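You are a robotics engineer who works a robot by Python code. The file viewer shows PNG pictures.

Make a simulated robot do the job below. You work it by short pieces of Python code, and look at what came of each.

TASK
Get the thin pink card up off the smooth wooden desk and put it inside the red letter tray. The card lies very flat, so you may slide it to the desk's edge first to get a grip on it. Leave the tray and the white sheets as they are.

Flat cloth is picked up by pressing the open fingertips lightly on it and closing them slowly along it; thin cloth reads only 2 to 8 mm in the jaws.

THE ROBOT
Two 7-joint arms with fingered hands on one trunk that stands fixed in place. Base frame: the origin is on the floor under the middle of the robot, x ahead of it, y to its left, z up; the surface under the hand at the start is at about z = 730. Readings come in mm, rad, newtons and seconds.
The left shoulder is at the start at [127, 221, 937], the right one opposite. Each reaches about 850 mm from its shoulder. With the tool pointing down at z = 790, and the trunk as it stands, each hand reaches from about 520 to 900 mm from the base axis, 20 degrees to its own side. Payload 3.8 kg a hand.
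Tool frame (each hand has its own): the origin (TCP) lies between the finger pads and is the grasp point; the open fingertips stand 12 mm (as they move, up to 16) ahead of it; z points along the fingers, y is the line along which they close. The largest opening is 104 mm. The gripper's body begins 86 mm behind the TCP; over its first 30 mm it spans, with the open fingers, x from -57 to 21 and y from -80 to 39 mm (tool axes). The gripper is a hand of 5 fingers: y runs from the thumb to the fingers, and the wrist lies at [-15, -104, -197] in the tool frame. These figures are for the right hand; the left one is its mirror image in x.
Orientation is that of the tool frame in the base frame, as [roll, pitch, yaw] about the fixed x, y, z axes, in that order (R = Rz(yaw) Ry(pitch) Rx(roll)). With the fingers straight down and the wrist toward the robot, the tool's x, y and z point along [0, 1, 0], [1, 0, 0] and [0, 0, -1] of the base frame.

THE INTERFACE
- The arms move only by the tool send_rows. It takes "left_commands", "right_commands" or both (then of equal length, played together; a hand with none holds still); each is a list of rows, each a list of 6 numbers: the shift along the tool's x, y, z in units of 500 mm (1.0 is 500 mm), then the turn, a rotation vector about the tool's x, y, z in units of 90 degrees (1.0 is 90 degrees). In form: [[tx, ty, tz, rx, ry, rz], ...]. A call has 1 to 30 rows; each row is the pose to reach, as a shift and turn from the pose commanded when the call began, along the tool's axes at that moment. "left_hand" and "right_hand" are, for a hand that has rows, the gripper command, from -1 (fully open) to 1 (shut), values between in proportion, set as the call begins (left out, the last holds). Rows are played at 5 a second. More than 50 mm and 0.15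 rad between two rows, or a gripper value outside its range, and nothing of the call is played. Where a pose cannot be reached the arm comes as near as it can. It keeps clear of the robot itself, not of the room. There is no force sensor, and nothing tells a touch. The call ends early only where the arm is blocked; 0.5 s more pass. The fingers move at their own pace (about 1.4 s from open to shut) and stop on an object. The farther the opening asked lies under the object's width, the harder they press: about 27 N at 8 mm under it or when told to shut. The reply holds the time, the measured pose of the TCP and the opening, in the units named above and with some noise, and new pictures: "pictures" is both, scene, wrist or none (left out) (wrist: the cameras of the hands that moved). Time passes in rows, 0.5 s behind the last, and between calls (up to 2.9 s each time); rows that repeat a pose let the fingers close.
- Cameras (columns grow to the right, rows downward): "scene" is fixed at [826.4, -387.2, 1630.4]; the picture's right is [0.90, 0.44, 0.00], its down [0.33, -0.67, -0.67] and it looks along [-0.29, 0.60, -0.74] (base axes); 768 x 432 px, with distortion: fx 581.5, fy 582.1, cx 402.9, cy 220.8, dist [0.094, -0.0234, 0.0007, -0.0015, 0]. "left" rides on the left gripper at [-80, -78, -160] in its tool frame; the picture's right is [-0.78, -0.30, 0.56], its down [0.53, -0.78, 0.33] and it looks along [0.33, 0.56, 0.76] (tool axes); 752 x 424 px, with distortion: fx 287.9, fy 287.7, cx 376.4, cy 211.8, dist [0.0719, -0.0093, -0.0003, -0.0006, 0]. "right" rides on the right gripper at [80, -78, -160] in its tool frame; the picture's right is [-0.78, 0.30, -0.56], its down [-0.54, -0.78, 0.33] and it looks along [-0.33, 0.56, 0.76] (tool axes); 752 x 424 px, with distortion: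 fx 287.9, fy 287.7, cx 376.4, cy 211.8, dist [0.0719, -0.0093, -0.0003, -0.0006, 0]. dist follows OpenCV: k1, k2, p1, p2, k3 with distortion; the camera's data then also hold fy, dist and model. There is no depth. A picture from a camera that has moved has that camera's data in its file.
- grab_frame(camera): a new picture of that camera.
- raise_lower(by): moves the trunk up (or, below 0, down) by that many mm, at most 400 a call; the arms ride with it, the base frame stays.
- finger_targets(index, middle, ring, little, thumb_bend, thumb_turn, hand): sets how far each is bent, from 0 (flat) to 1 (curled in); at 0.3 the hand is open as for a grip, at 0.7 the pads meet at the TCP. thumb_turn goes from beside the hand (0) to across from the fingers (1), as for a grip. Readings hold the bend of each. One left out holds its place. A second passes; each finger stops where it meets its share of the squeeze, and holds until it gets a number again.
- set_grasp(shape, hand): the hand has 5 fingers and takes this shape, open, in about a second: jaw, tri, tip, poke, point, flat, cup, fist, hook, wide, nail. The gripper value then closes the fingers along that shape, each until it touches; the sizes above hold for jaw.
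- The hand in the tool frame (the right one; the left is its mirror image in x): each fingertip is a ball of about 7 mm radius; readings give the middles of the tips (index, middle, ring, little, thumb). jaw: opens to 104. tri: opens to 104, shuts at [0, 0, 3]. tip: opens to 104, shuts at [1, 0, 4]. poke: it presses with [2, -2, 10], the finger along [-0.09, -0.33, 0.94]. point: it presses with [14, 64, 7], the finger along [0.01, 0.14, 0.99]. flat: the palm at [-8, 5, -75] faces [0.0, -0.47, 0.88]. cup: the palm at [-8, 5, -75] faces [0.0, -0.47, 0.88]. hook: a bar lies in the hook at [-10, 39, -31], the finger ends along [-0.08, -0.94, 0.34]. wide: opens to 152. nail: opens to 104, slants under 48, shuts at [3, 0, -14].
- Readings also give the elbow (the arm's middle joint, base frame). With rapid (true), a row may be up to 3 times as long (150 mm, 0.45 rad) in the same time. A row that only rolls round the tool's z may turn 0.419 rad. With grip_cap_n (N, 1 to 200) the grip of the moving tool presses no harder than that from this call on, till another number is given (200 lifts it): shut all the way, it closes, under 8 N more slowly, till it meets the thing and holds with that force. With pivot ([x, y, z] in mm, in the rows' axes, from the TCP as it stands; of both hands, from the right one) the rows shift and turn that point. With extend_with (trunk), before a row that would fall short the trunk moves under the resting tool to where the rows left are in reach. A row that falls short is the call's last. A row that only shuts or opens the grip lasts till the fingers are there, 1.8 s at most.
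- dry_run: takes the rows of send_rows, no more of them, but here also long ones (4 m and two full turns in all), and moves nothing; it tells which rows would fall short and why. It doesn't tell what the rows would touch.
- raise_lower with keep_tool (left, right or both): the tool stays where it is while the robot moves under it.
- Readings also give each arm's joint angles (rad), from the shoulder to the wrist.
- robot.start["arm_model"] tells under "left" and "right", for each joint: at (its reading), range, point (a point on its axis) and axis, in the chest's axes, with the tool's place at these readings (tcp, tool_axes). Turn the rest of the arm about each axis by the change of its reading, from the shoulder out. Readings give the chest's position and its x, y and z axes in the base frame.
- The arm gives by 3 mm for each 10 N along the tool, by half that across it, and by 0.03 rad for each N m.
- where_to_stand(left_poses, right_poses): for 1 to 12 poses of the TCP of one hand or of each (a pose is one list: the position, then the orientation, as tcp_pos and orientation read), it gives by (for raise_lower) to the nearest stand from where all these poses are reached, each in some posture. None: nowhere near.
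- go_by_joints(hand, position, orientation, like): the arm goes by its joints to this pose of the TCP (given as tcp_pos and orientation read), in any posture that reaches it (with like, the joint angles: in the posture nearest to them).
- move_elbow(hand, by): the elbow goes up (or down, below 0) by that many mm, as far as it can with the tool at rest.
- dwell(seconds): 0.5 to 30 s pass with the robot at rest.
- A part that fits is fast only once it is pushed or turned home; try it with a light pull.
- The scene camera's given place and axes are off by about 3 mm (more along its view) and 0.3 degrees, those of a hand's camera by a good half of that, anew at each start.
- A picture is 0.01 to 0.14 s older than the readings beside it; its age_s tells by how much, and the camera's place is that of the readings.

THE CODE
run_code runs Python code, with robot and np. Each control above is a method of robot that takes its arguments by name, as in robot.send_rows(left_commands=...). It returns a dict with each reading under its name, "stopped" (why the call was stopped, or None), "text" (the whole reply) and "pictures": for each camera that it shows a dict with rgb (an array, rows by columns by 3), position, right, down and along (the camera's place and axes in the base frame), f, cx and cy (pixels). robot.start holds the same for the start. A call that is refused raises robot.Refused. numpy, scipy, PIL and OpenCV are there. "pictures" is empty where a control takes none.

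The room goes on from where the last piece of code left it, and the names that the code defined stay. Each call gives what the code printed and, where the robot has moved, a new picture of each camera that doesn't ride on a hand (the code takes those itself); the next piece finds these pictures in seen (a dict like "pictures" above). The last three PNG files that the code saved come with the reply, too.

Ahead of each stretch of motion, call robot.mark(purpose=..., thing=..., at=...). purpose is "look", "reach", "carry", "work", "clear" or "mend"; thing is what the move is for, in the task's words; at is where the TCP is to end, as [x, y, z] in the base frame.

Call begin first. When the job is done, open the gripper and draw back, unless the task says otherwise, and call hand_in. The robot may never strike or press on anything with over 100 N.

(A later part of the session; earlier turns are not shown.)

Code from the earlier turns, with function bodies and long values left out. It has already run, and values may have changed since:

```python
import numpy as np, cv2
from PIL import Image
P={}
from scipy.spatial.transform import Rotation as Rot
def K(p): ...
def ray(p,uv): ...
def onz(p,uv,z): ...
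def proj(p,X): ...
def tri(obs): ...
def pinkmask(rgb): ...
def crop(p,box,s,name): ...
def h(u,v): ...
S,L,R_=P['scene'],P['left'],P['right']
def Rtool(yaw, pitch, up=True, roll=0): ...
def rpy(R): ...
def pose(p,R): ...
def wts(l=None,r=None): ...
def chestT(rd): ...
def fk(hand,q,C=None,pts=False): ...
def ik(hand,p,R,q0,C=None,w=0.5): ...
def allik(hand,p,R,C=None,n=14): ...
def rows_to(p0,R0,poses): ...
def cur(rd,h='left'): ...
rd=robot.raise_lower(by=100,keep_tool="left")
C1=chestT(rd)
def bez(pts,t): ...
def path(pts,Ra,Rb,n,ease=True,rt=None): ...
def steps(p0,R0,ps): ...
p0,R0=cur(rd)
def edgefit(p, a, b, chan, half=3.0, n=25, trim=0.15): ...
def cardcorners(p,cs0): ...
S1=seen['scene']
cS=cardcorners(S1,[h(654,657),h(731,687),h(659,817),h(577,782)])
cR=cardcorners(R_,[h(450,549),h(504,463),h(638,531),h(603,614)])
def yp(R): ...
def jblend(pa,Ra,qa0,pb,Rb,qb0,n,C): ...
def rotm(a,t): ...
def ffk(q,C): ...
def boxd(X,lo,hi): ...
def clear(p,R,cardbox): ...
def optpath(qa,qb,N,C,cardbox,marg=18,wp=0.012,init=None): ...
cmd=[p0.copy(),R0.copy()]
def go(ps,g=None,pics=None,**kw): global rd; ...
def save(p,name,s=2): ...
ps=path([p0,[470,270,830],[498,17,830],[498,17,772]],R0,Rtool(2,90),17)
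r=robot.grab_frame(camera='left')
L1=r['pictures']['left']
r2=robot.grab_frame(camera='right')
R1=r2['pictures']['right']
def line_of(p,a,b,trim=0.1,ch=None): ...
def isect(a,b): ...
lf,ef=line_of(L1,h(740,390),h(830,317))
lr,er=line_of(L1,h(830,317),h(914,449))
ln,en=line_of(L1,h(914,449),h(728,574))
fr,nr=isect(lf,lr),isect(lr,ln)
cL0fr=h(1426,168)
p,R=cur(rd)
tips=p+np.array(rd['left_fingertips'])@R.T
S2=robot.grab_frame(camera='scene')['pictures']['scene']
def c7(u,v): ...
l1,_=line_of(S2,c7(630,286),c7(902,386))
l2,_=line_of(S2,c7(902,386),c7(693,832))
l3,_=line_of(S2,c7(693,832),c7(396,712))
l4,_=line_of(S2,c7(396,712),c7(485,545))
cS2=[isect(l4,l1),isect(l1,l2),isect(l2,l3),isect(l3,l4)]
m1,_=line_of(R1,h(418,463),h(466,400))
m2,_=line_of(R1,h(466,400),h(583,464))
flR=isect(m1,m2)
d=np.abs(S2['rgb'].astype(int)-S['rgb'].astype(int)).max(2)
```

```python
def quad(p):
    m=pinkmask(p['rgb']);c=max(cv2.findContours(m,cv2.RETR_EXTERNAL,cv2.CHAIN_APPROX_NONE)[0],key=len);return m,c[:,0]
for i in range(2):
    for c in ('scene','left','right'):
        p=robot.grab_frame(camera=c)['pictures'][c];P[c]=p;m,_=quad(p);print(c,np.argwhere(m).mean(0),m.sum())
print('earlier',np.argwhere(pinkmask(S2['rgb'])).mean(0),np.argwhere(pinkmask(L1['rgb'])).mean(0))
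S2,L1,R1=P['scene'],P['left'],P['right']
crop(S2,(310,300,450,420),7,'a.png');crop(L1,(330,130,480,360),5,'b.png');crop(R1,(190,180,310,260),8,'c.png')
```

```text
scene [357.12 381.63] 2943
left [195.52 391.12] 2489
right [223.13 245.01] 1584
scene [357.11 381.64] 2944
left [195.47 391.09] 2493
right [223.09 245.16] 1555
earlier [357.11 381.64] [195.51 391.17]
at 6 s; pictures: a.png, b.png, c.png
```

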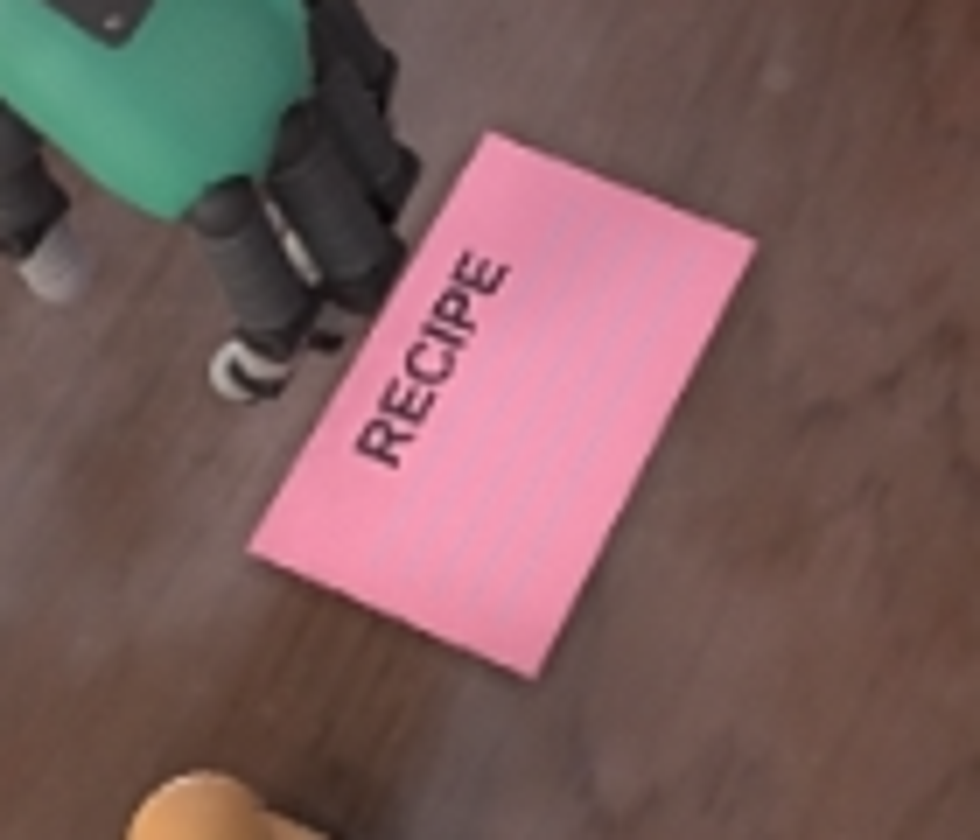

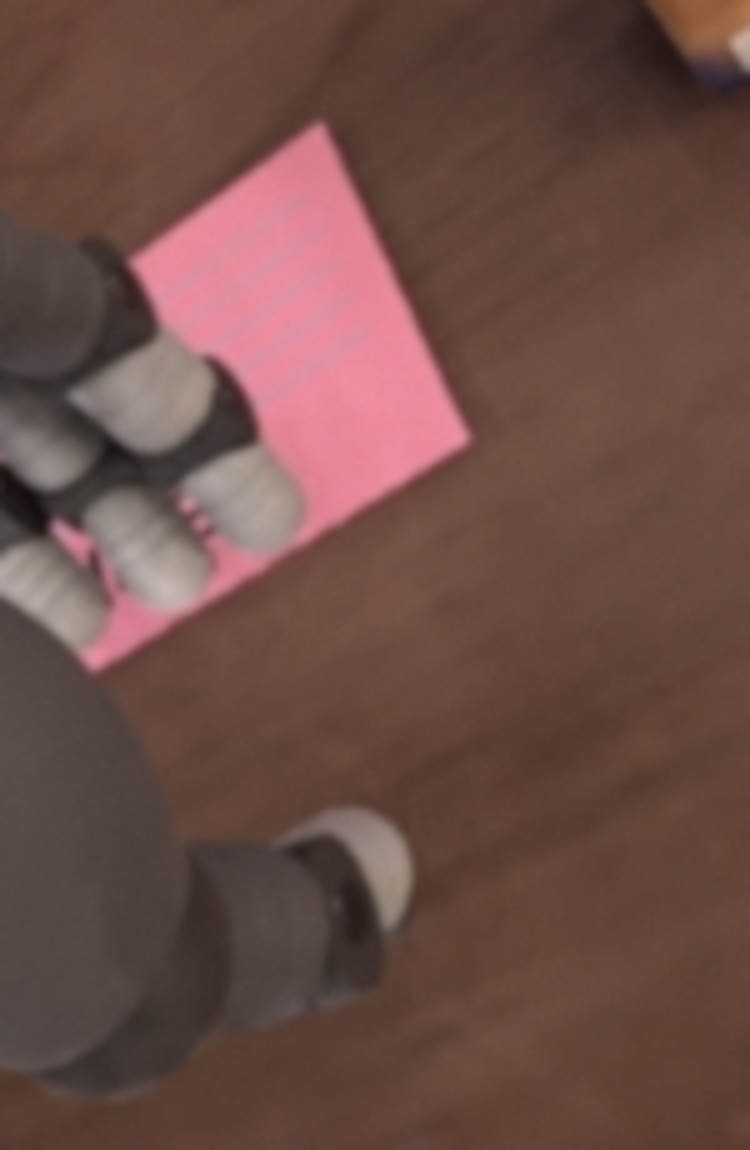

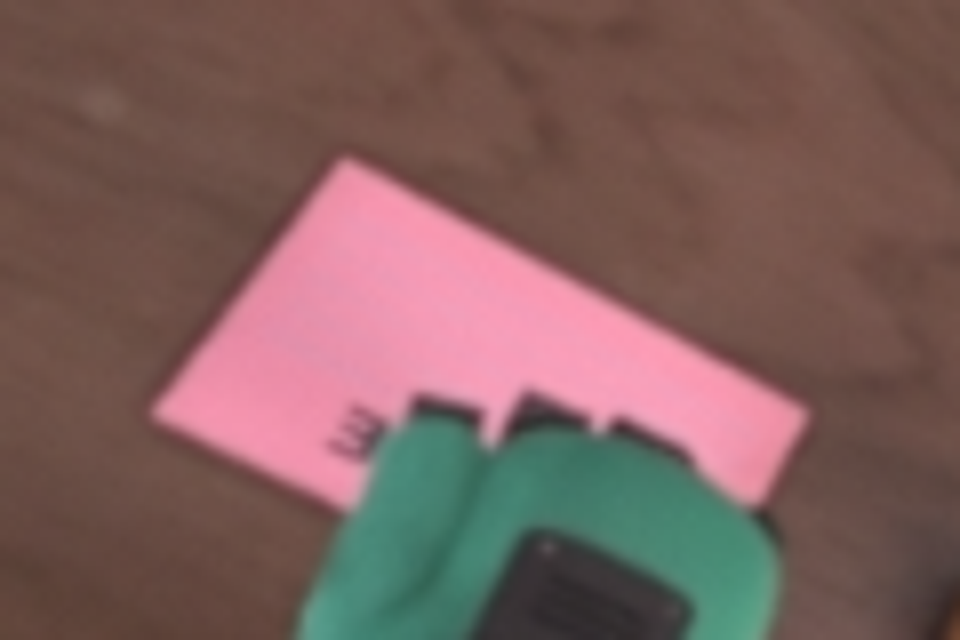

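```python
def cc(x0,y0,s): return lambda u,v:(x0+(u+.5)/s-.5,y0+(v+.5)/s-.5)
a=cc(310,300,7);b=cc(330,130,5);c=cc(190,180,8)
cS2=cardcorners(S2,[a(488,130),a(759,240),a(537,682),a(246,550)])
lf,ef=line_of(L1,b(140,258),b(322,120));lr,er=line_of(L1,b(322,120),b(472,438));ln,en=line_of(L1,b(472,438),b(310,542))
fr,nr=isect(lf,lr),isect(lr,ln)
m1,_=line_of(R1,c(148,412),c(345,153));m2,_=line_of(R1,c(345,153),c(814,412));flR=isect(m1,m2)
for z in (724,727,730,733):
    X=np.array([onz(S2,u,z) for u in cS2]);print(z,X[:,:2].ravel(),np.linalg.norm(X-np.roll(X,1,0),axis=1))
    A,B=onz(L1,fr,z),onz(L1,nr,z);print('   L',A,B,np.linalg.norm(A-B),onz(L1,b(92,674),z),'R',onz(R1,flR,z),onz(R1,c(814,412),z))
print(tri([(L1,fr),(S2,cS2[2])]),tri([(L1,nr),(S2,cS2[3])]),tri([(L1,fr),(R1,c(814,412))]),sep='\n')
# same-camera stereo on the sheet in the tray / stamp between left start view and now is not possible for the card; use stamp base label corners
crop(L,(660,0,752,90),9,'a.png');crop(L1,(440,15,570,160),6,'b.png')
```

```text
724 [532.33 114.88 609.38 116.12 611.5  -12.32 534.28 -13.56] [128.46  77.07 128.46  77.23]
   L [622.68  -9.35 724.  ] [541.9  -10.49 724.  ] 80.79204416469011 [540.33  75.44 724.  ] R [612.2  119.98 724.  ] [614.96 -10.31 724.  ]
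727 [533.3  113.22 610.1  114.46 612.21 -13.56 535.24 -14.8 ] [128.03  76.81 128.04  76.97]
   L [619.85 -10.18 727.  ] [540.22 -11.31 727.  ] 79.64170656386398 [538.67  73.4  727.  ] R [610.9  119.78 727.  ] [613.65  -9.86 727.  ]
730 [534.27 111.56 610.82 112.79 612.92 -14.8  536.21 -16.04] [127.61  76.56 127.61  76.72]
   L [617.01 -11.01 730.  ] [538.53 -12.12 730.  ] 78.49136896303783 [537.    71.37 730.  ] R [609.61 119.57 730.  ] [612.34  -9.41 730.  ]
733 [535.25 109.9  611.54 111.13 613.63 -16.04 537.18 -17.27] [127.18  76.3  127.19  76.46]
   L [614.18 -11.84 733.  ] [536.85 -12.94 733.  ] 77.34103136221158 [535.34  69.33 733.  ] R [608.31 119.37 733.  ] [611.04  -8.96 733.  ]
(array([613.6 , -13.79, 732.68]), [array([ 2. , -0.6]), array([ 0.6, -1.1])])
(array([536.86, -14.64, 731.78]), [array([ 2.4, -0.6]), array([ 0.7, -1.1])])
(array([612.71, -10.53, 732.59]), [array([-0.4,  2.1]), array([ 1. , -0.2])])
at 6 s; pictures: a.png, b.png
```

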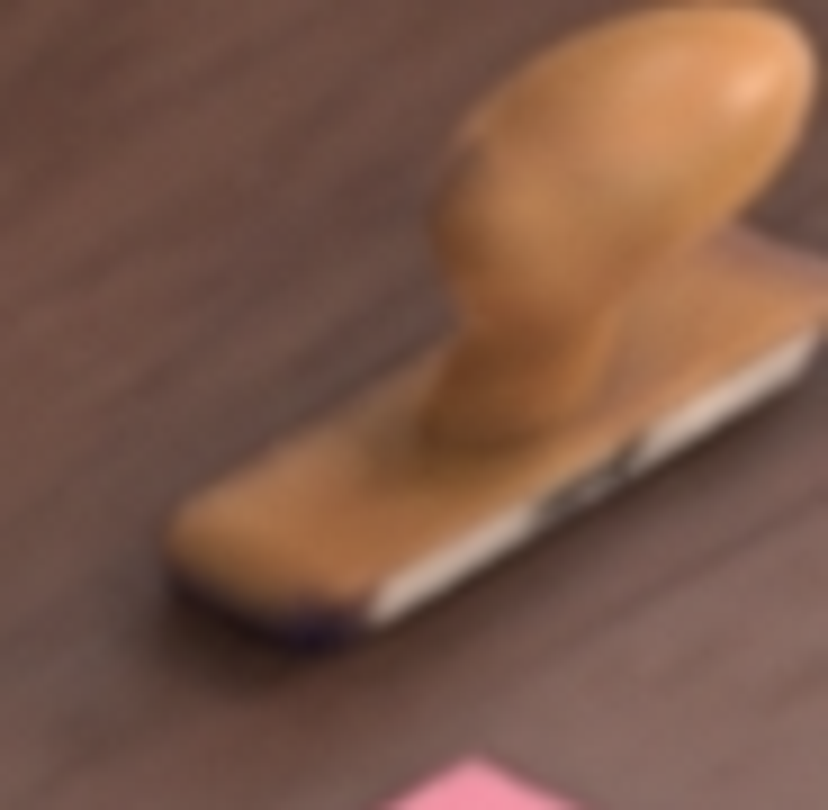

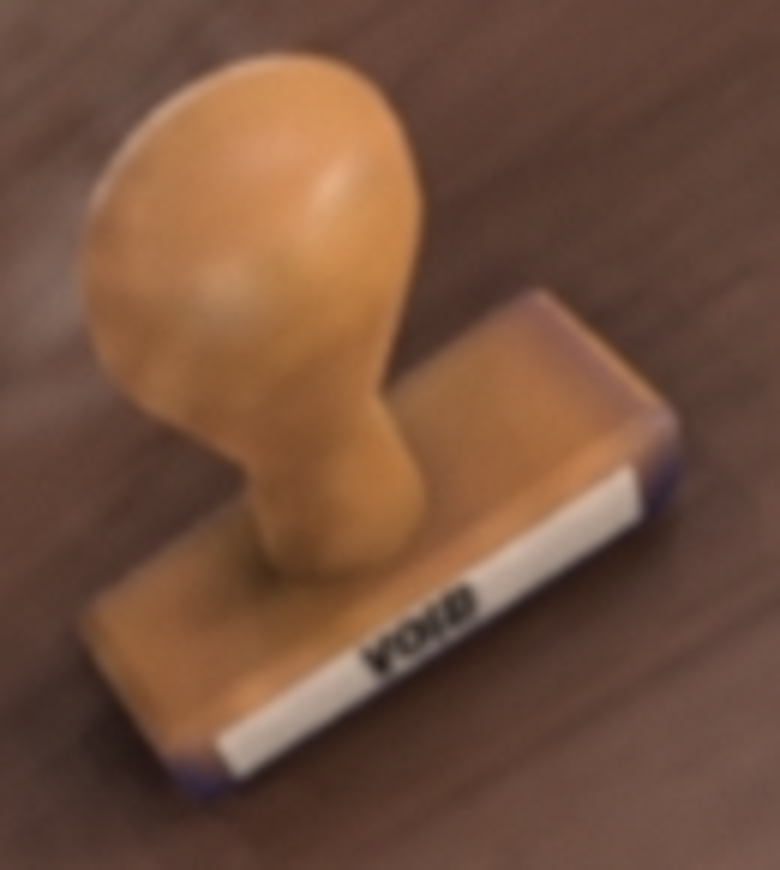

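```python
cmd[0],cmd[1]=cur(rd)
robot.mark(purpose="reach",thing="pink card",at=[574.5,74,741.5])
Rs=Rtool(1,88.6)
ps=path([cmd[0],[560,63,774],[574.5,74,768],[574.5,74,746]],cmd[1],Rs,6)+[(np.array([574.5,74,743.]),Rs),(np.array([574.5,74,741.5]),Rs)]
go(ps,pics='wrist');L2=rd['pictures']['left'];crop(L2,(300,130,520,360),4,'a.png')
```

```text
steps [30.79  0.01]
t 8.0 stopped None p [575.6  74.7 745.2] err [1.1 0.7 3.7] rerr [-0.23 -0.01 -0.19] w 38.0
q [1.007, 0.538, -0.984, 1.824, 0.37, -1.426, 0.993] el [274.3, 348.6, 883.7] chest [39.8, 0.2, 1072.5] bend [0.56, 0.56, 0.55, 0.55, 0.56, 1.0]
tips [[-5.8, 25.7, 3.9], [10.1, 26.1, 4.4], [27.6, 26.8, -0.4], [42.8, 29.3, -11.8], [0.4, -27.2, 3.3]]
tips base [[601.5, 69.3, 742.0], [601.7, 85.2, 741.4], [602.0, 102.7, 746.1], [604.0, 118.0, 757.5], [548.5, 74.7, 741.2]]
at 8 s; pictures: scene, a.png
```

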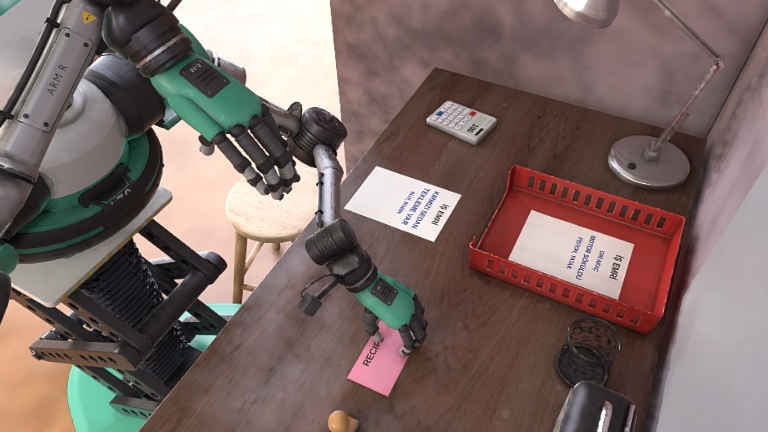

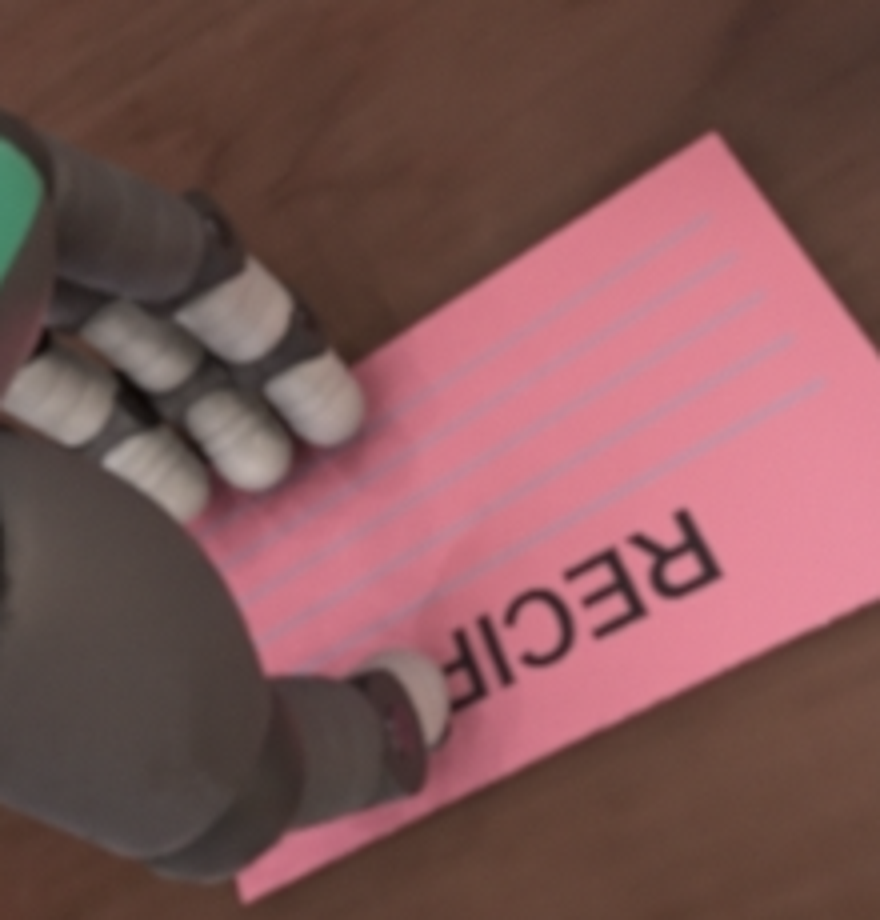

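```python
L2=robot.grab_frame(camera='left')['pictures']['left'];save(L2,'left.png')
b=cc(300,130,4)
lf,_=line_of(L2,b(370,358),b(715,130));lr,_=line_of(L2,b(715,130),b(878,355));ln,_=line_of(L2,b(878,600),b(243,906))
fr2,nr2=isect(lf,lr),isect(lr,ln)
for z in (731,733,735):
    A,B,N=onz(L2,fr2,z),onz(L2,nr2,z),onz(L2,b(243,906),z);print(z,A,B,N,np.linalg.norm(A-B),np.linalg.norm(N-B))
print(tri([(L1,fr),(L2,fr2)]),tri([(L1,nr),(L2,nr2)]),sep='\n')
for p,pts in [(S,[(690,358),(440,660),(280,862)]),(L,[(830,845),(1200,716),(1500,620)]),(R_,[(0,756),(200,800),(380,843)]),(R1,[(0,722),(200,778),(420,840)])]:
    print([onz(p,h(*q),733.5) for q in pts])
Re=Rtool(-88,88.6)
sl=path([[574.5,74,741.5],[336,165,741.5]],Rs,Re,22)
print(steps(*cmd,sl),robot.dry_run(left_commands=rows_to(*cmd,sl))['text'])
q=np.array(rd['left_joint angles'])
for p,R in sl[2::3]:
    q,e=ik('left',p,R,q,C1);print(p.round(),q,ffk(q,C1)[2].round())
```

```text
731 [615.4  -10.63 731.  ] [537.56 -11.38 731.  ] [534.99 118.65 731.  ] 77.84003027795984 130.05215821870334
733 [614.02 -10.58 733.  ] [537.08 -11.32 733.  ] [534.55 117.21 733.  ] 76.94531728625921 128.55730582538487
735 [612.65 -10.52 735.  ] [536.6  -11.26 735.  ] [534.1  115.78 735.  ] 76.05060429455845 127.06245343206645
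(array([616.35, -10.89, 730.21]), [array([0. , 0.5]), array([ 0. , -0.6])])
(array([538.17, -11.77, 729.95]), [array([-0.2,  0.6]), array([ 0.2, -0.9])])
[array([298.6 , 396.56, 733.5 ]), array([294.23, -32.66, 733.5 ]), array([ 298.35, -226.19,  733.5 ])]
[array([289.22, 531.79, 733.5 ]), array([289.1, 241.8, 733.5]), array([289.87,  90.31, 733.5 ])]
[array([290.52, 173.83, 733.5 ]), array([292.4,  91.1, 733.5]), array([294.  ,  -3.52, 733.5 ])]
[array([291.24, 205.51, 733.5 ]), array([289.23, 101.61, 733.5 ]), array([288.02, -45.1 , 733.5 ])]
(np.float64(15.343106506326967), 0.09336396900225141) every row is in reach
left fingertips at the last pose, as now bent (base frame): [[332.0, 141.0, 738.0], [349.0, 141.0, 738.0], [365.0, 141.0, 742.0], [381.0, 140.0, 754.0], [336.0, 194.0, 738.0]]
[555.  81. 742.] [ 0.97  0.62 -0.98  1.92  0.42 -1.36  0.91] [259. 372. 884.]
[523.  93. 742.] [ 0.93  0.77 -0.97  2.04  0.55 -1.23  0.75] [235. 408. 897.]
[484. 109. 742.] [ 0.89  0.96 -0.97  2.16  0.74 -1.06  0.51] [206. 446. 921.]
[441. 125. 742.] [ 0.86  1.13 -0.97  2.24  1.   -0.9   0.17] [177. 476. 952.]
[400. 141. 742.] [ 0.83  1.27 -0.96  2.28  1.3  -0.82 -0.24] [154. 494. 980.]
[365. 154. 742.] [ 0.8   1.37 -0.95  2.31  1.54 -0.82 -0.6 ] [ 138.  503. 1000.]
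[341. 163. 742.] [ 0.78  1.42 -0.95  2.33  1.67 -0.86 -0.83] [ 129.  507. 1012.]
at 8 s; pictures: scene, left.png
```

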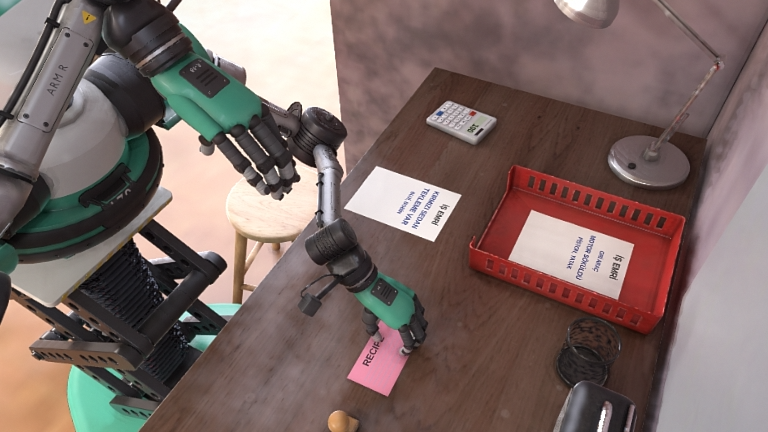

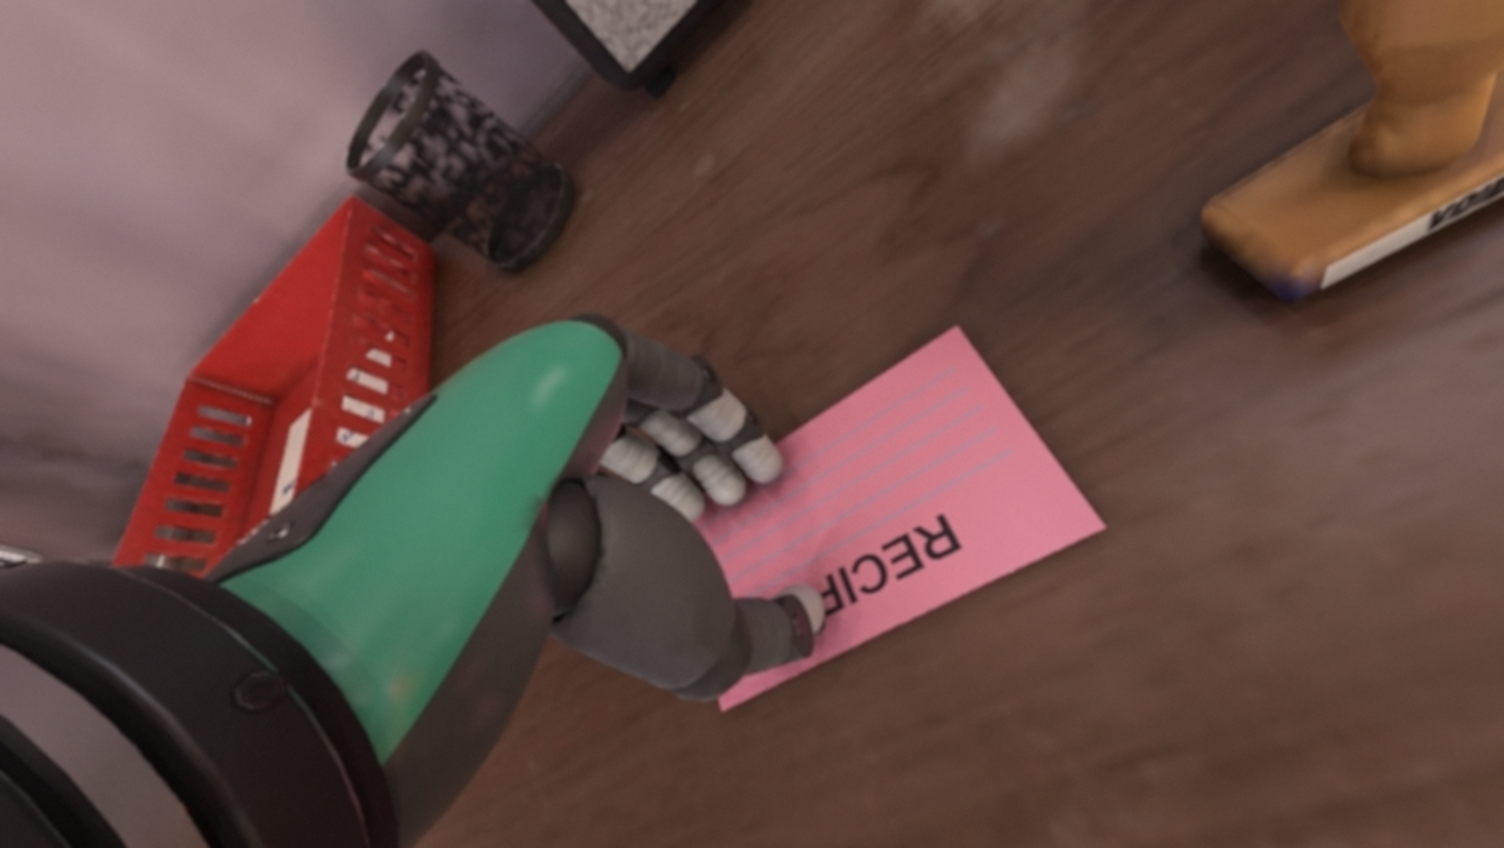

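```python
robot.mark(purpose="work",thing="pink card, slide to the desk's edge",at=[334,165,741.5])
sl=path([[574.5,74,741.5],[334,165,741.5]],Rs,Re,22)
go(sl[:6],pics='wrist');L3=rd['pictures']['left'];save(L3,'left.png')
print(np.argwhere(pinkmask(L3['rgb'])).mean(0),np.argwhere(pinkmask(L2['rgb'])).mean(0))
```

```text
steps [12.63  0.08]
t 9.9 stopped None p [525.4  94.2 742.9] err [2.4  0.71 1.4 ] rerr [-0.23 -0.54  0.02] w 38.9
q [0.916, 0.777, -0.956, 2.047, 0.545, -1.227, 0.745] el [232.1, 409.7, 894.5] chest [40.4, -0.2, 1071.0] bend [0.56, 0.56, 0.55, 0.55, 0.54, 1.0]
tips [[-5.8, 25.7, 3.9], [10.1, 26.1, 4.4], [27.6, 26.8, -0.4], [42.8, 29.3, -11.8], [0.4, -27.2, 3.3]]
tips base [[548.2, 80.7, 739.9], [553.5, 95.7, 739.4], [559.4, 112.2, 744.2], [566.1, 126.0, 755.7], [499.8, 103.0, 738.7]]
[165.24 420.93] [242.11 464.45]
at 10 s; pictures: scene, left.png
```

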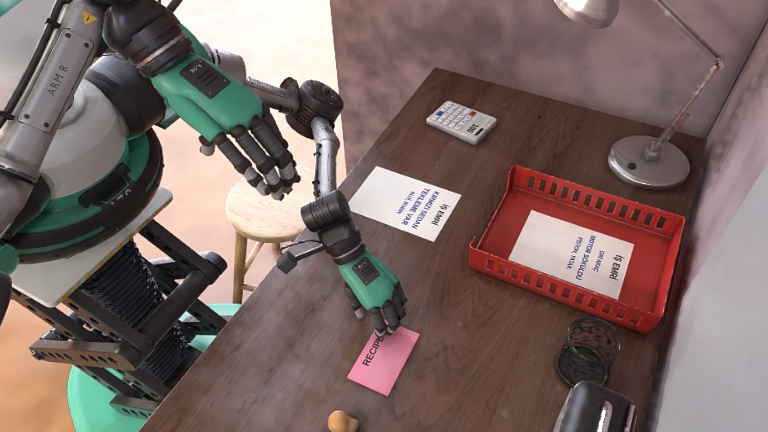

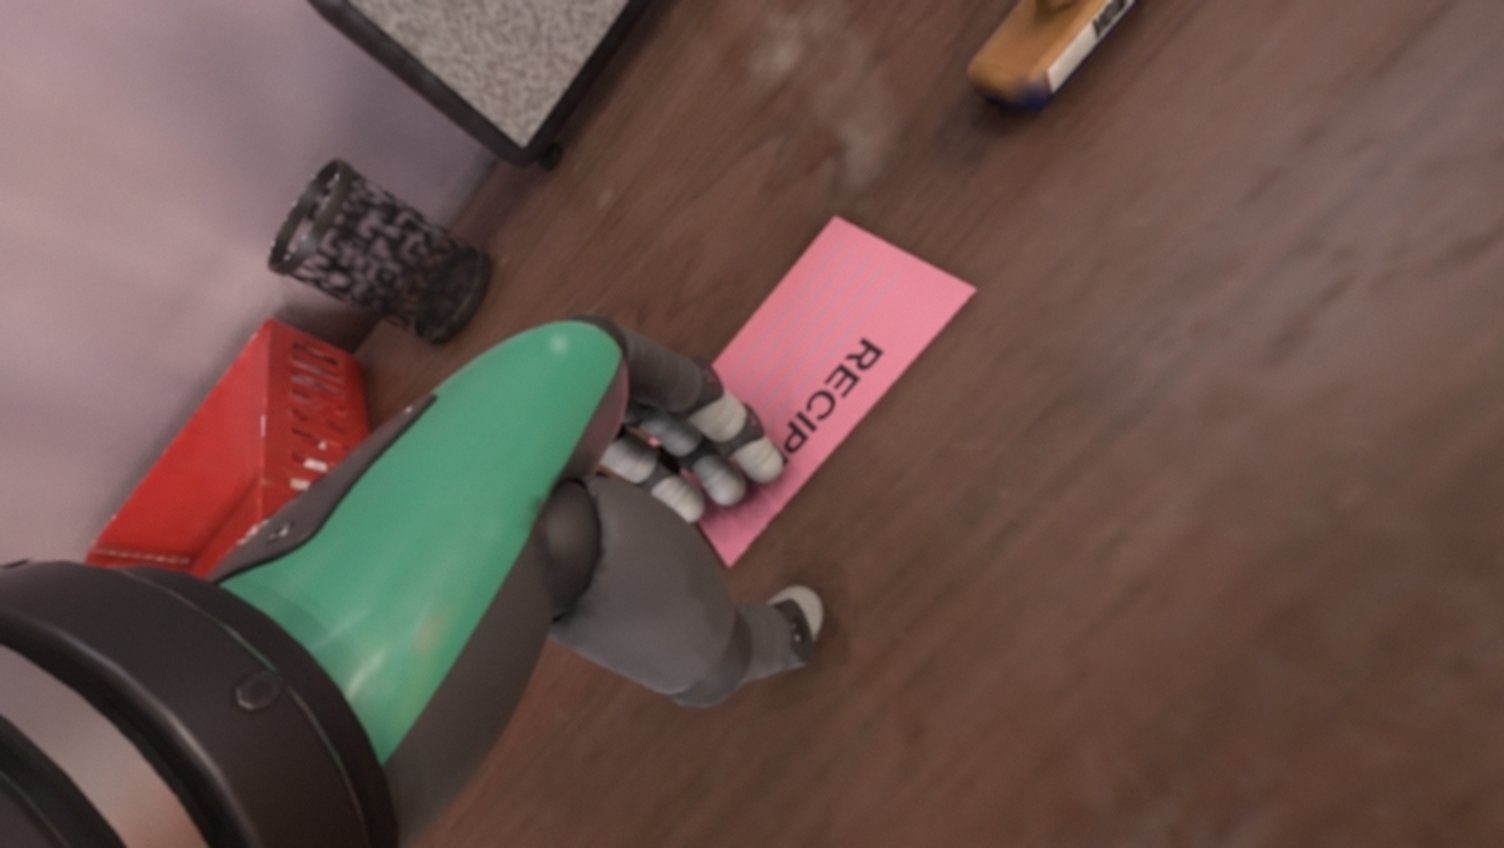

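```python
S3=robot.grab_frame(camera='scene')['pictures']['scene'];L3=robot.grab_frame(camera='left')['pictures']['left']
lf,_=line_of(L3,h(715,360),h(835,215));lr,_=line_of(L3,h(835,215),h(977,290));ln,_=line_of(L3,h(977,290),h(729,568))
fr3,nr3=isect(lf,lr),isect(lr,ln)
for z in (729,731,733,735):
    A,B,N=onz(L3,fr3,z),onz(L3,nr3,z),onz(L3,h(729,568),z);print(z,A,B,N,np.linalg.norm(A-B),np.linalg.norm(N-B))
print(tri([(L3,fr3),(L2,fr2)]),tri([(L3,nr3),(L2,nr2)]),tri([(L3,h(729,568)),(L2,b(243,906))]),sep='\n')
l2,_=line_of(S3,(420,334),(388,396));l3,_=line_of(S3,(388,396),(347,377));l4,_=line_of(S3,(347,377),(368,339))
print(onz(S3,isect(l2,l3),733),onz(S3,isect(l3,l4),733), 'before',[onz(S2,u,733) for u in cS2[2:]])
crop(S3,(310,280,450,410),7,'a.png');crop(L3,(310,190,440,360),6,'b.png');crop(L2,(310,190,440,360),6,'c.png')
```

```text
729 [618.48 -12.21 729.  ] [538.89 -13.24 729.  ] [536.18 118.53 729.  ] 79.60060618116616 131.79819213761286
731 [616.2  -11.56 731.  ] [537.52 -12.57 731.  ] [534.85 117.67 731.  ] 78.68089958173032 130.27539384601715
733 [613.91 -10.91 733.  ] [536.16 -11.91 733.  ] [533.51 116.81 733.  ] 77.76119298229459 128.75259555442136
735 [611.63 -10.26 735.  ] [534.79 -11.25 735.  ] [532.18 115.95 735.  ] 76.84148638285885 127.2297972628256
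(array([613.67, -10.69, 733.33]), [array([-0.2,  0.1]), array([0.3, 0. ])])
(array([536.96, -11.75, 732.29]), [array([-0.8,  0.3]), array([1.2, 0.2])])
(array([534.6 , 117.66, 731.82]), [array([-0.5,  0. ]), array([0.6, 0.1])])
[615.06 -13.99 733.  ] [539.16 -14.98 733.  ] before [array([613.63, -16.04, 733.  ]), array([537.18, -17.27, 733.  ])]
at 10 s; pictures: a.png, b.png, c.png
```

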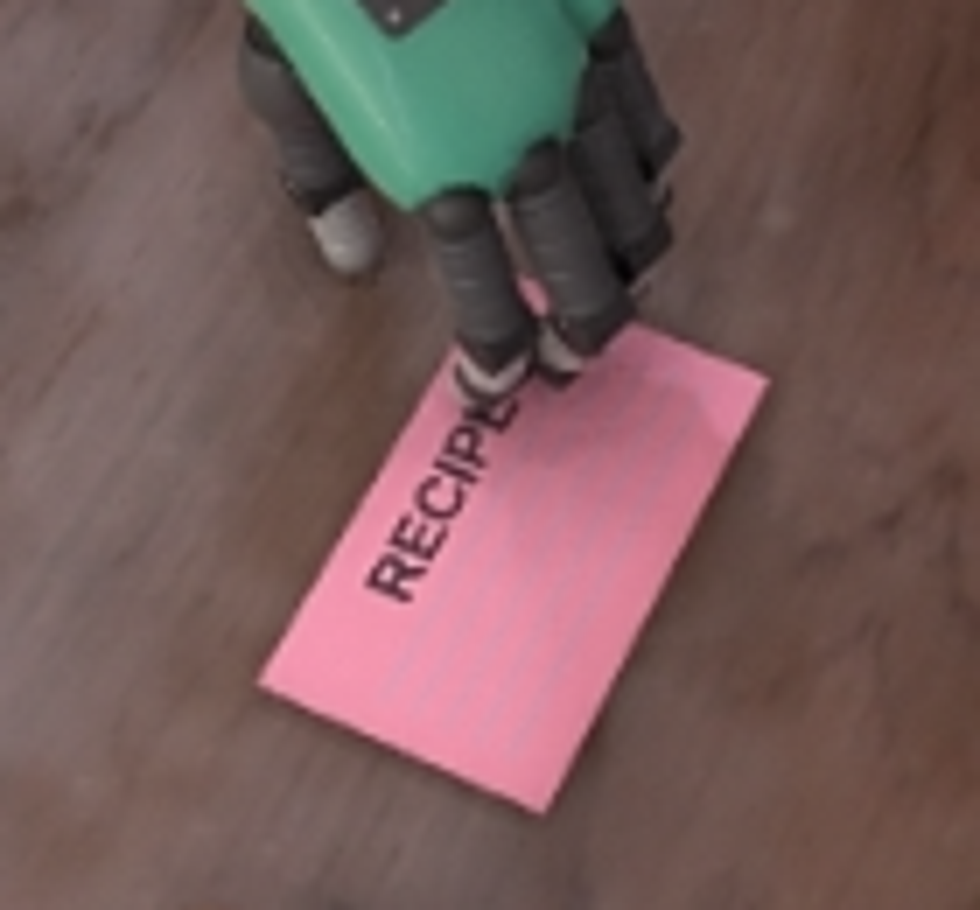

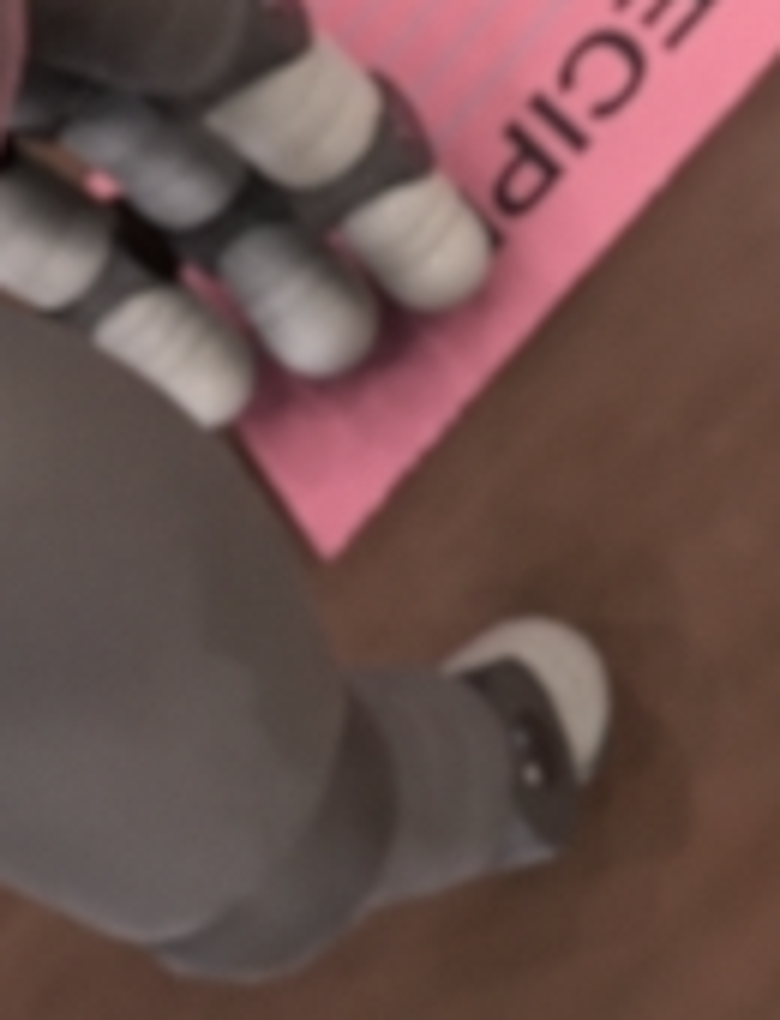

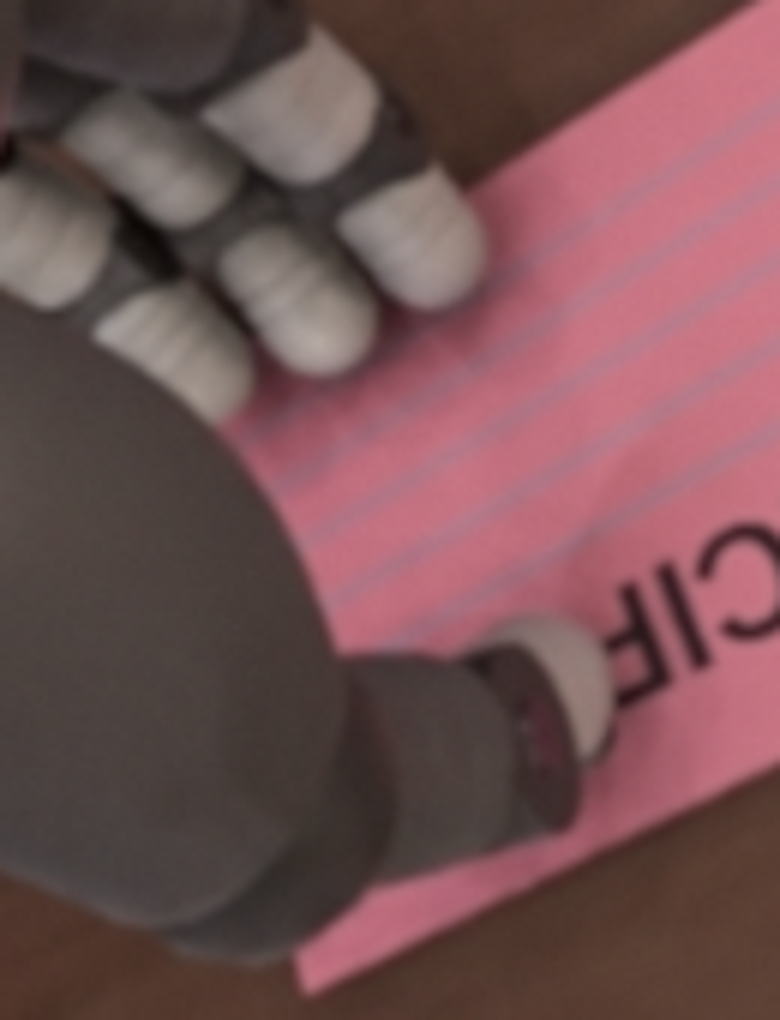

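```python
G=[robot.grab_frame(camera='left')['pictures']['left'] for i in range(6)]
print(np.array([g['position'] for g in G]));print(np.array([g['along'] for g in G])*100)
def tcp_from_cam(g):
    Mt=np.array([[-0.78,-0.30,0.56],[0.53,-0.78,0.33],[0.33,0.56,0.76]]).T
    Mt=Rcam
    R=np.stack([g['right'],g['down'],g['along']],1)@Mt.T
    return g['position']-R@tcam,R
pp,RR=cur(robot.start);Rcam=RR.T@np.stack([L['right'],L['down'],L['along']],1);tcam=RR.T@(L['position']-pp);print(tcam)
for g in (L1,L2,L3,*G[:2]):
    p,R=tcp_from_cam(g);print(p,yp(R),(p+np.array(rd['left_fingertips'])@R.T)[:,2])
for nm,p in (('S2',S2),('S3',S3),('seen',seen['scene'])):
    cs=[a(537,682),a(246,550)]
    l3,e=line_of(p,(387,396.5),(346,378));l2,e2=line_of(p,(410,350),(387,396.5));l4,e4=line_of(p,(346,378),(360,353))
    print(nm,onz(p,isect(l2,l3),733),onz(p,isect(l3,l4),733))
d=np.abs(S3['rgb'].astype(int)-S2['rgb'].astype(int)).max(2);Image.fromarray(np.clip(d*2,0,255).astype(np.uint8)).crop((310,280,450,410)).resize((980,910)).save('a.png')
W=np.hstack([g['rgb'][270:365,330:430] for g in (L1,L2,L3)]);Image.fromarray(W).resize((1500,475),Image.BICUBIC).save('b.png')
```

```text
[[420.8  44.1 902.1]
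 [420.8  44.1 902.1]
 [420.8  44.1 902.1]
 [420.8  44.1 902.1]
 [420.8  44.1 902.1]
 [420.8  44.1 902.1]]
[[ 65.71  13.46 -74.17]
 [ 65.71  13.46 -74.17]
 [ 65.71  13.46 -74.17]
 [ 65.71  13.46 -74.17]
 [ 65.71  13.46 -74.17]
 [ 65.71  13.46 -74.17]]
[ -81.68  -76.52 -161.45]
code8:3: RuntimeWarning: invalid value encountered in arcsin
  z=R[:,2];return np.degrees([np.arctan2(z[1],z[0]),-np.arcsin(z[2])]).round()
[497.17  16.73 773.29] [89. nan] [769.39 768.89 773.7  785.11 769.99]
[575.    76.53 745.28] [-4. 89.] [742.02 741.49 746.27 757.69 741.31]
[524.32  96.14 743.45] [-20.  88.] [740.51 740.   744.8  756.26 739.16]
[524.32  96.14 743.45] [-20.  88.] [740.51 740.   744.8  756.26 739.16]
[524.32  96.14 743.45] [-20.  88.] [740.51 740.   744.8  756.26 739.16]
S2 [613.68 -16.03 733.  ] [537.58 -17.35 733.  ]
S3 [615.38 -14.01 733.  ] [539.12 -14.95 733.  ]
seen [615.39 -13.96 733.  ] [539.09 -15.04 733.  ]
at 10 s; pictures: a.png, b.png
```

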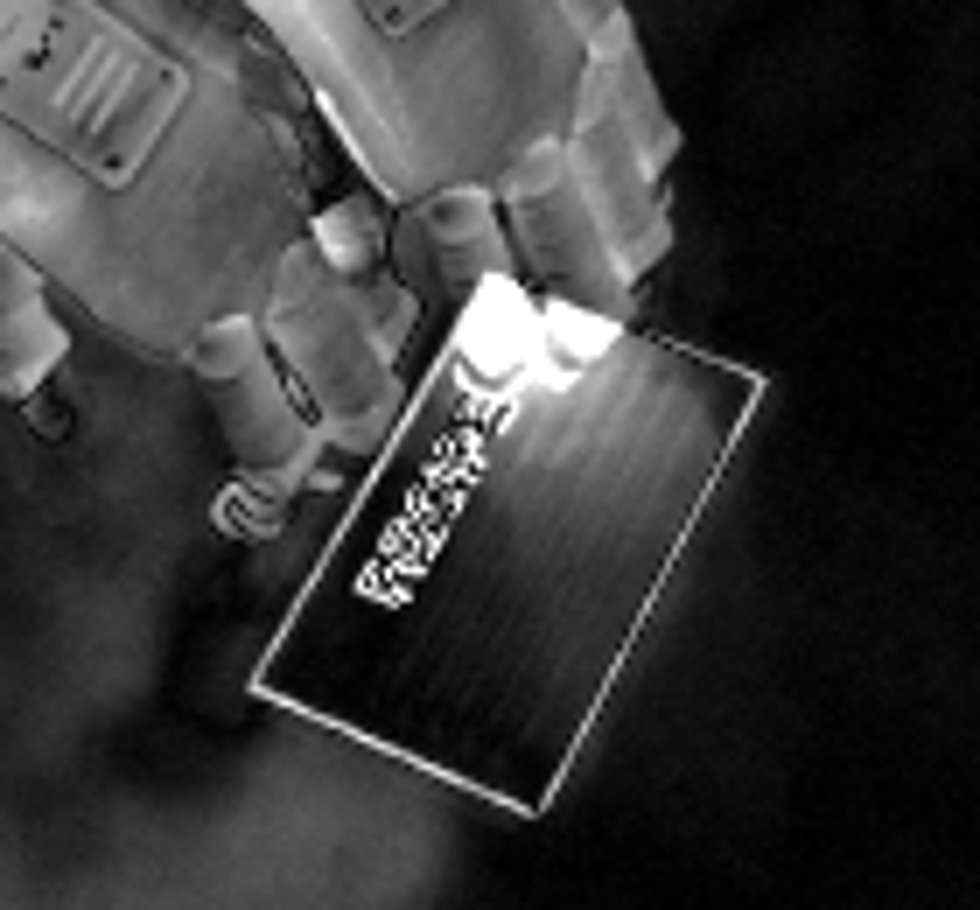

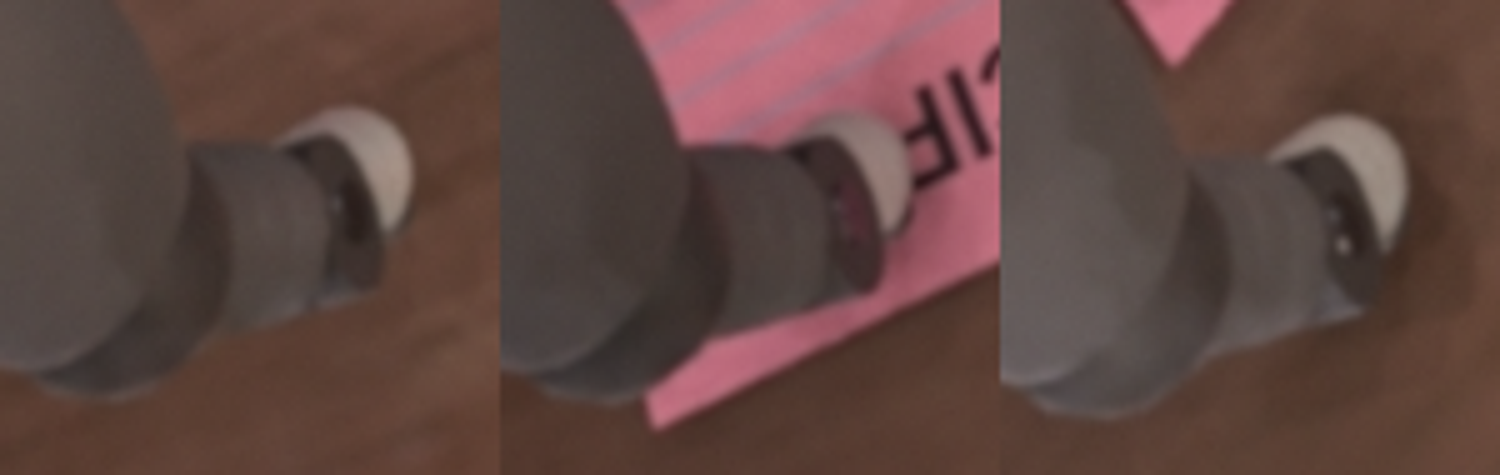

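```python
robot.mark(purpose="mend",thing="pink card, set the finger pads on it",at=[488,92,760])
Rm=Rtool(-15,90)
go(path([cmd[0],cmd[0]+[0,0,20],[488,90,760]],cmd[1],Rm,4))
rd=robot.finger_targets(index=0.14,middle=0.10,ring=0.17,little=0.1,thumb_bend=0.1,thumb_turn=0.2,hand='left')
def show():
    p,R=cur(rd);print('t',rd['time'],rd['stopped'],'p',p,'err',p-cmd[0],'bend',rd['left_bend']);print('tips',rd['left_fingertips']);print('base',(p+np.array(rd['left_fingertips'])@R.T).round(1).tolist())
show()
tcam=np.array([-79.8,-76.9,-161.4])
def snap(name='left.png'):
    g=robot.grab_frame(camera='left')['pictures']['left'];save(g,name);p,R=tcp_from_cam(g);print('camTCP',p,'err',p-cmd[0],np.degrees(Rot.from_matrix(R@cmd[1].T).as_rotvec()));return g
L4=snap()
```

```text
steps [14.8   0.02]
t 11.3 stopped None p [489.2  91.6 759.4] err [ 1.2  1.6 -0.6] rerr [-0.37 -0.29  0.06] w 38.8
q [0.909, 0.803, -0.96, 2.182, 0.527, -1.36, 0.86] el [226.6, 411.8, 901.8] chest [41.1, -0.3, 1072.8] bend [0.55, 0.56, 0.55, 0.55, 0.54, 1.0]
tips [[-5.8, 25.7, 3.9], [10.1, 26.1, 4.4], [27.6, 26.8, -0.4], [42.8, 29.3, -11.8], [0.4, -27.2, 3.3]]
tips base [[512.6, 79.3, 755.7], [517.0, 94.6, 755.1], [522.2, 111.4, 759.8], [528.5, 125.5, 771.2], [463.0, 99.0, 755.9]]
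t 12.6 None p [489.7  91.8 758.9] err [ 1.7  1.8 -1.1] bend [0.2, 0.19, 0.21, 0.17, 0.1, 0.7]
tips [[-9.3, 74.2, -6.7], [11.7, 77.6, -1.7], [27.9, 72.4, -5.9], [48.2, 66.7, -25.7], [-43.1, -75.3, -12.9]]
base [[559.0, 63.8, 766.0], [567.7, 83.2, 760.9], [566.8, 100.2, 765.1], [566.4, 121.3, 784.8], [405.8, 69.5, 771.5]]
camTCP [489.94  91.17 759.48] err [ 1.94  1.17 -0.52] [-0.14 -0.37  0.23]
at 13 s; pictures: scene, left.png
```

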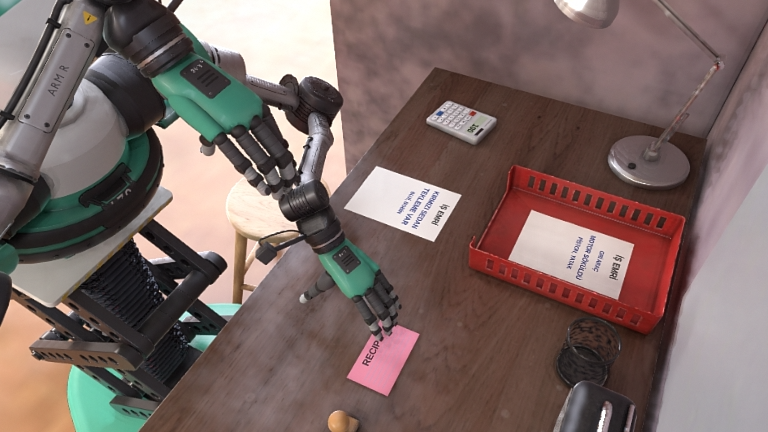

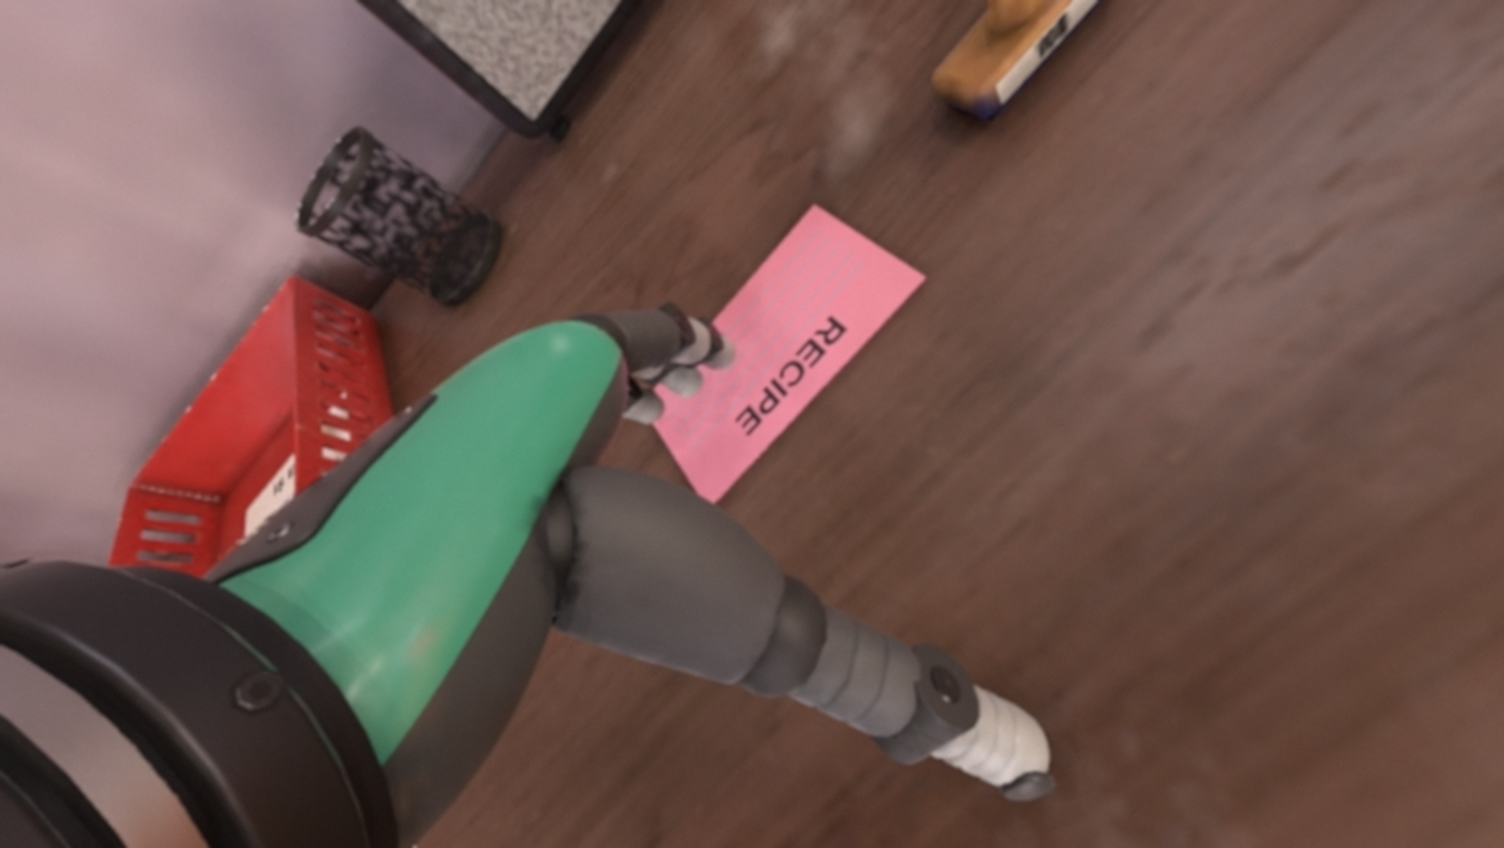

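```python
robot.mark(purpose="reach",thing="pink card",at=[488.5,87,729])
go(path([cmd[0],[488.5,87,740]],cmd[1],Rm,4));L5=snap()
```

```text
steps [6.29 0.  ]
t 13.9 stopped None p [489.7  89.8 738.7] err [ 1.2  2.8 -1.3] rerr [-0.18 -0.22  0.12] w 150.4
q [0.878, 0.792, -0.983, 2.149, 0.483, -1.318, 0.862] el [223.4, 409.9, 891.9] chest [41.3, -0.3, 1072.8] bend [0.15, 0.1, 0.17, 0.09, 0.18, 0.34]
tips [[-9.0, 80.0, -8.8], [11.6, 91.8, -7.4], [28.8, 77.9, -7.2], [49.4, 71.1, -30.5], [-86.9, -62.2, -42.2]]
tips base [[564.7, 60.6, 747.9], [581.4, 77.5, 746.5], [572.4, 97.6, 746.2], [571.0, 119.4, 769.4], [407.1, 21.9, 780.8]]
camTCP [489.95  88.87 739.68] err [ 1.45  1.87 -0.32] [-0.04 -0.32  0.19]
at 14 s; pictures: scene, left.png
```

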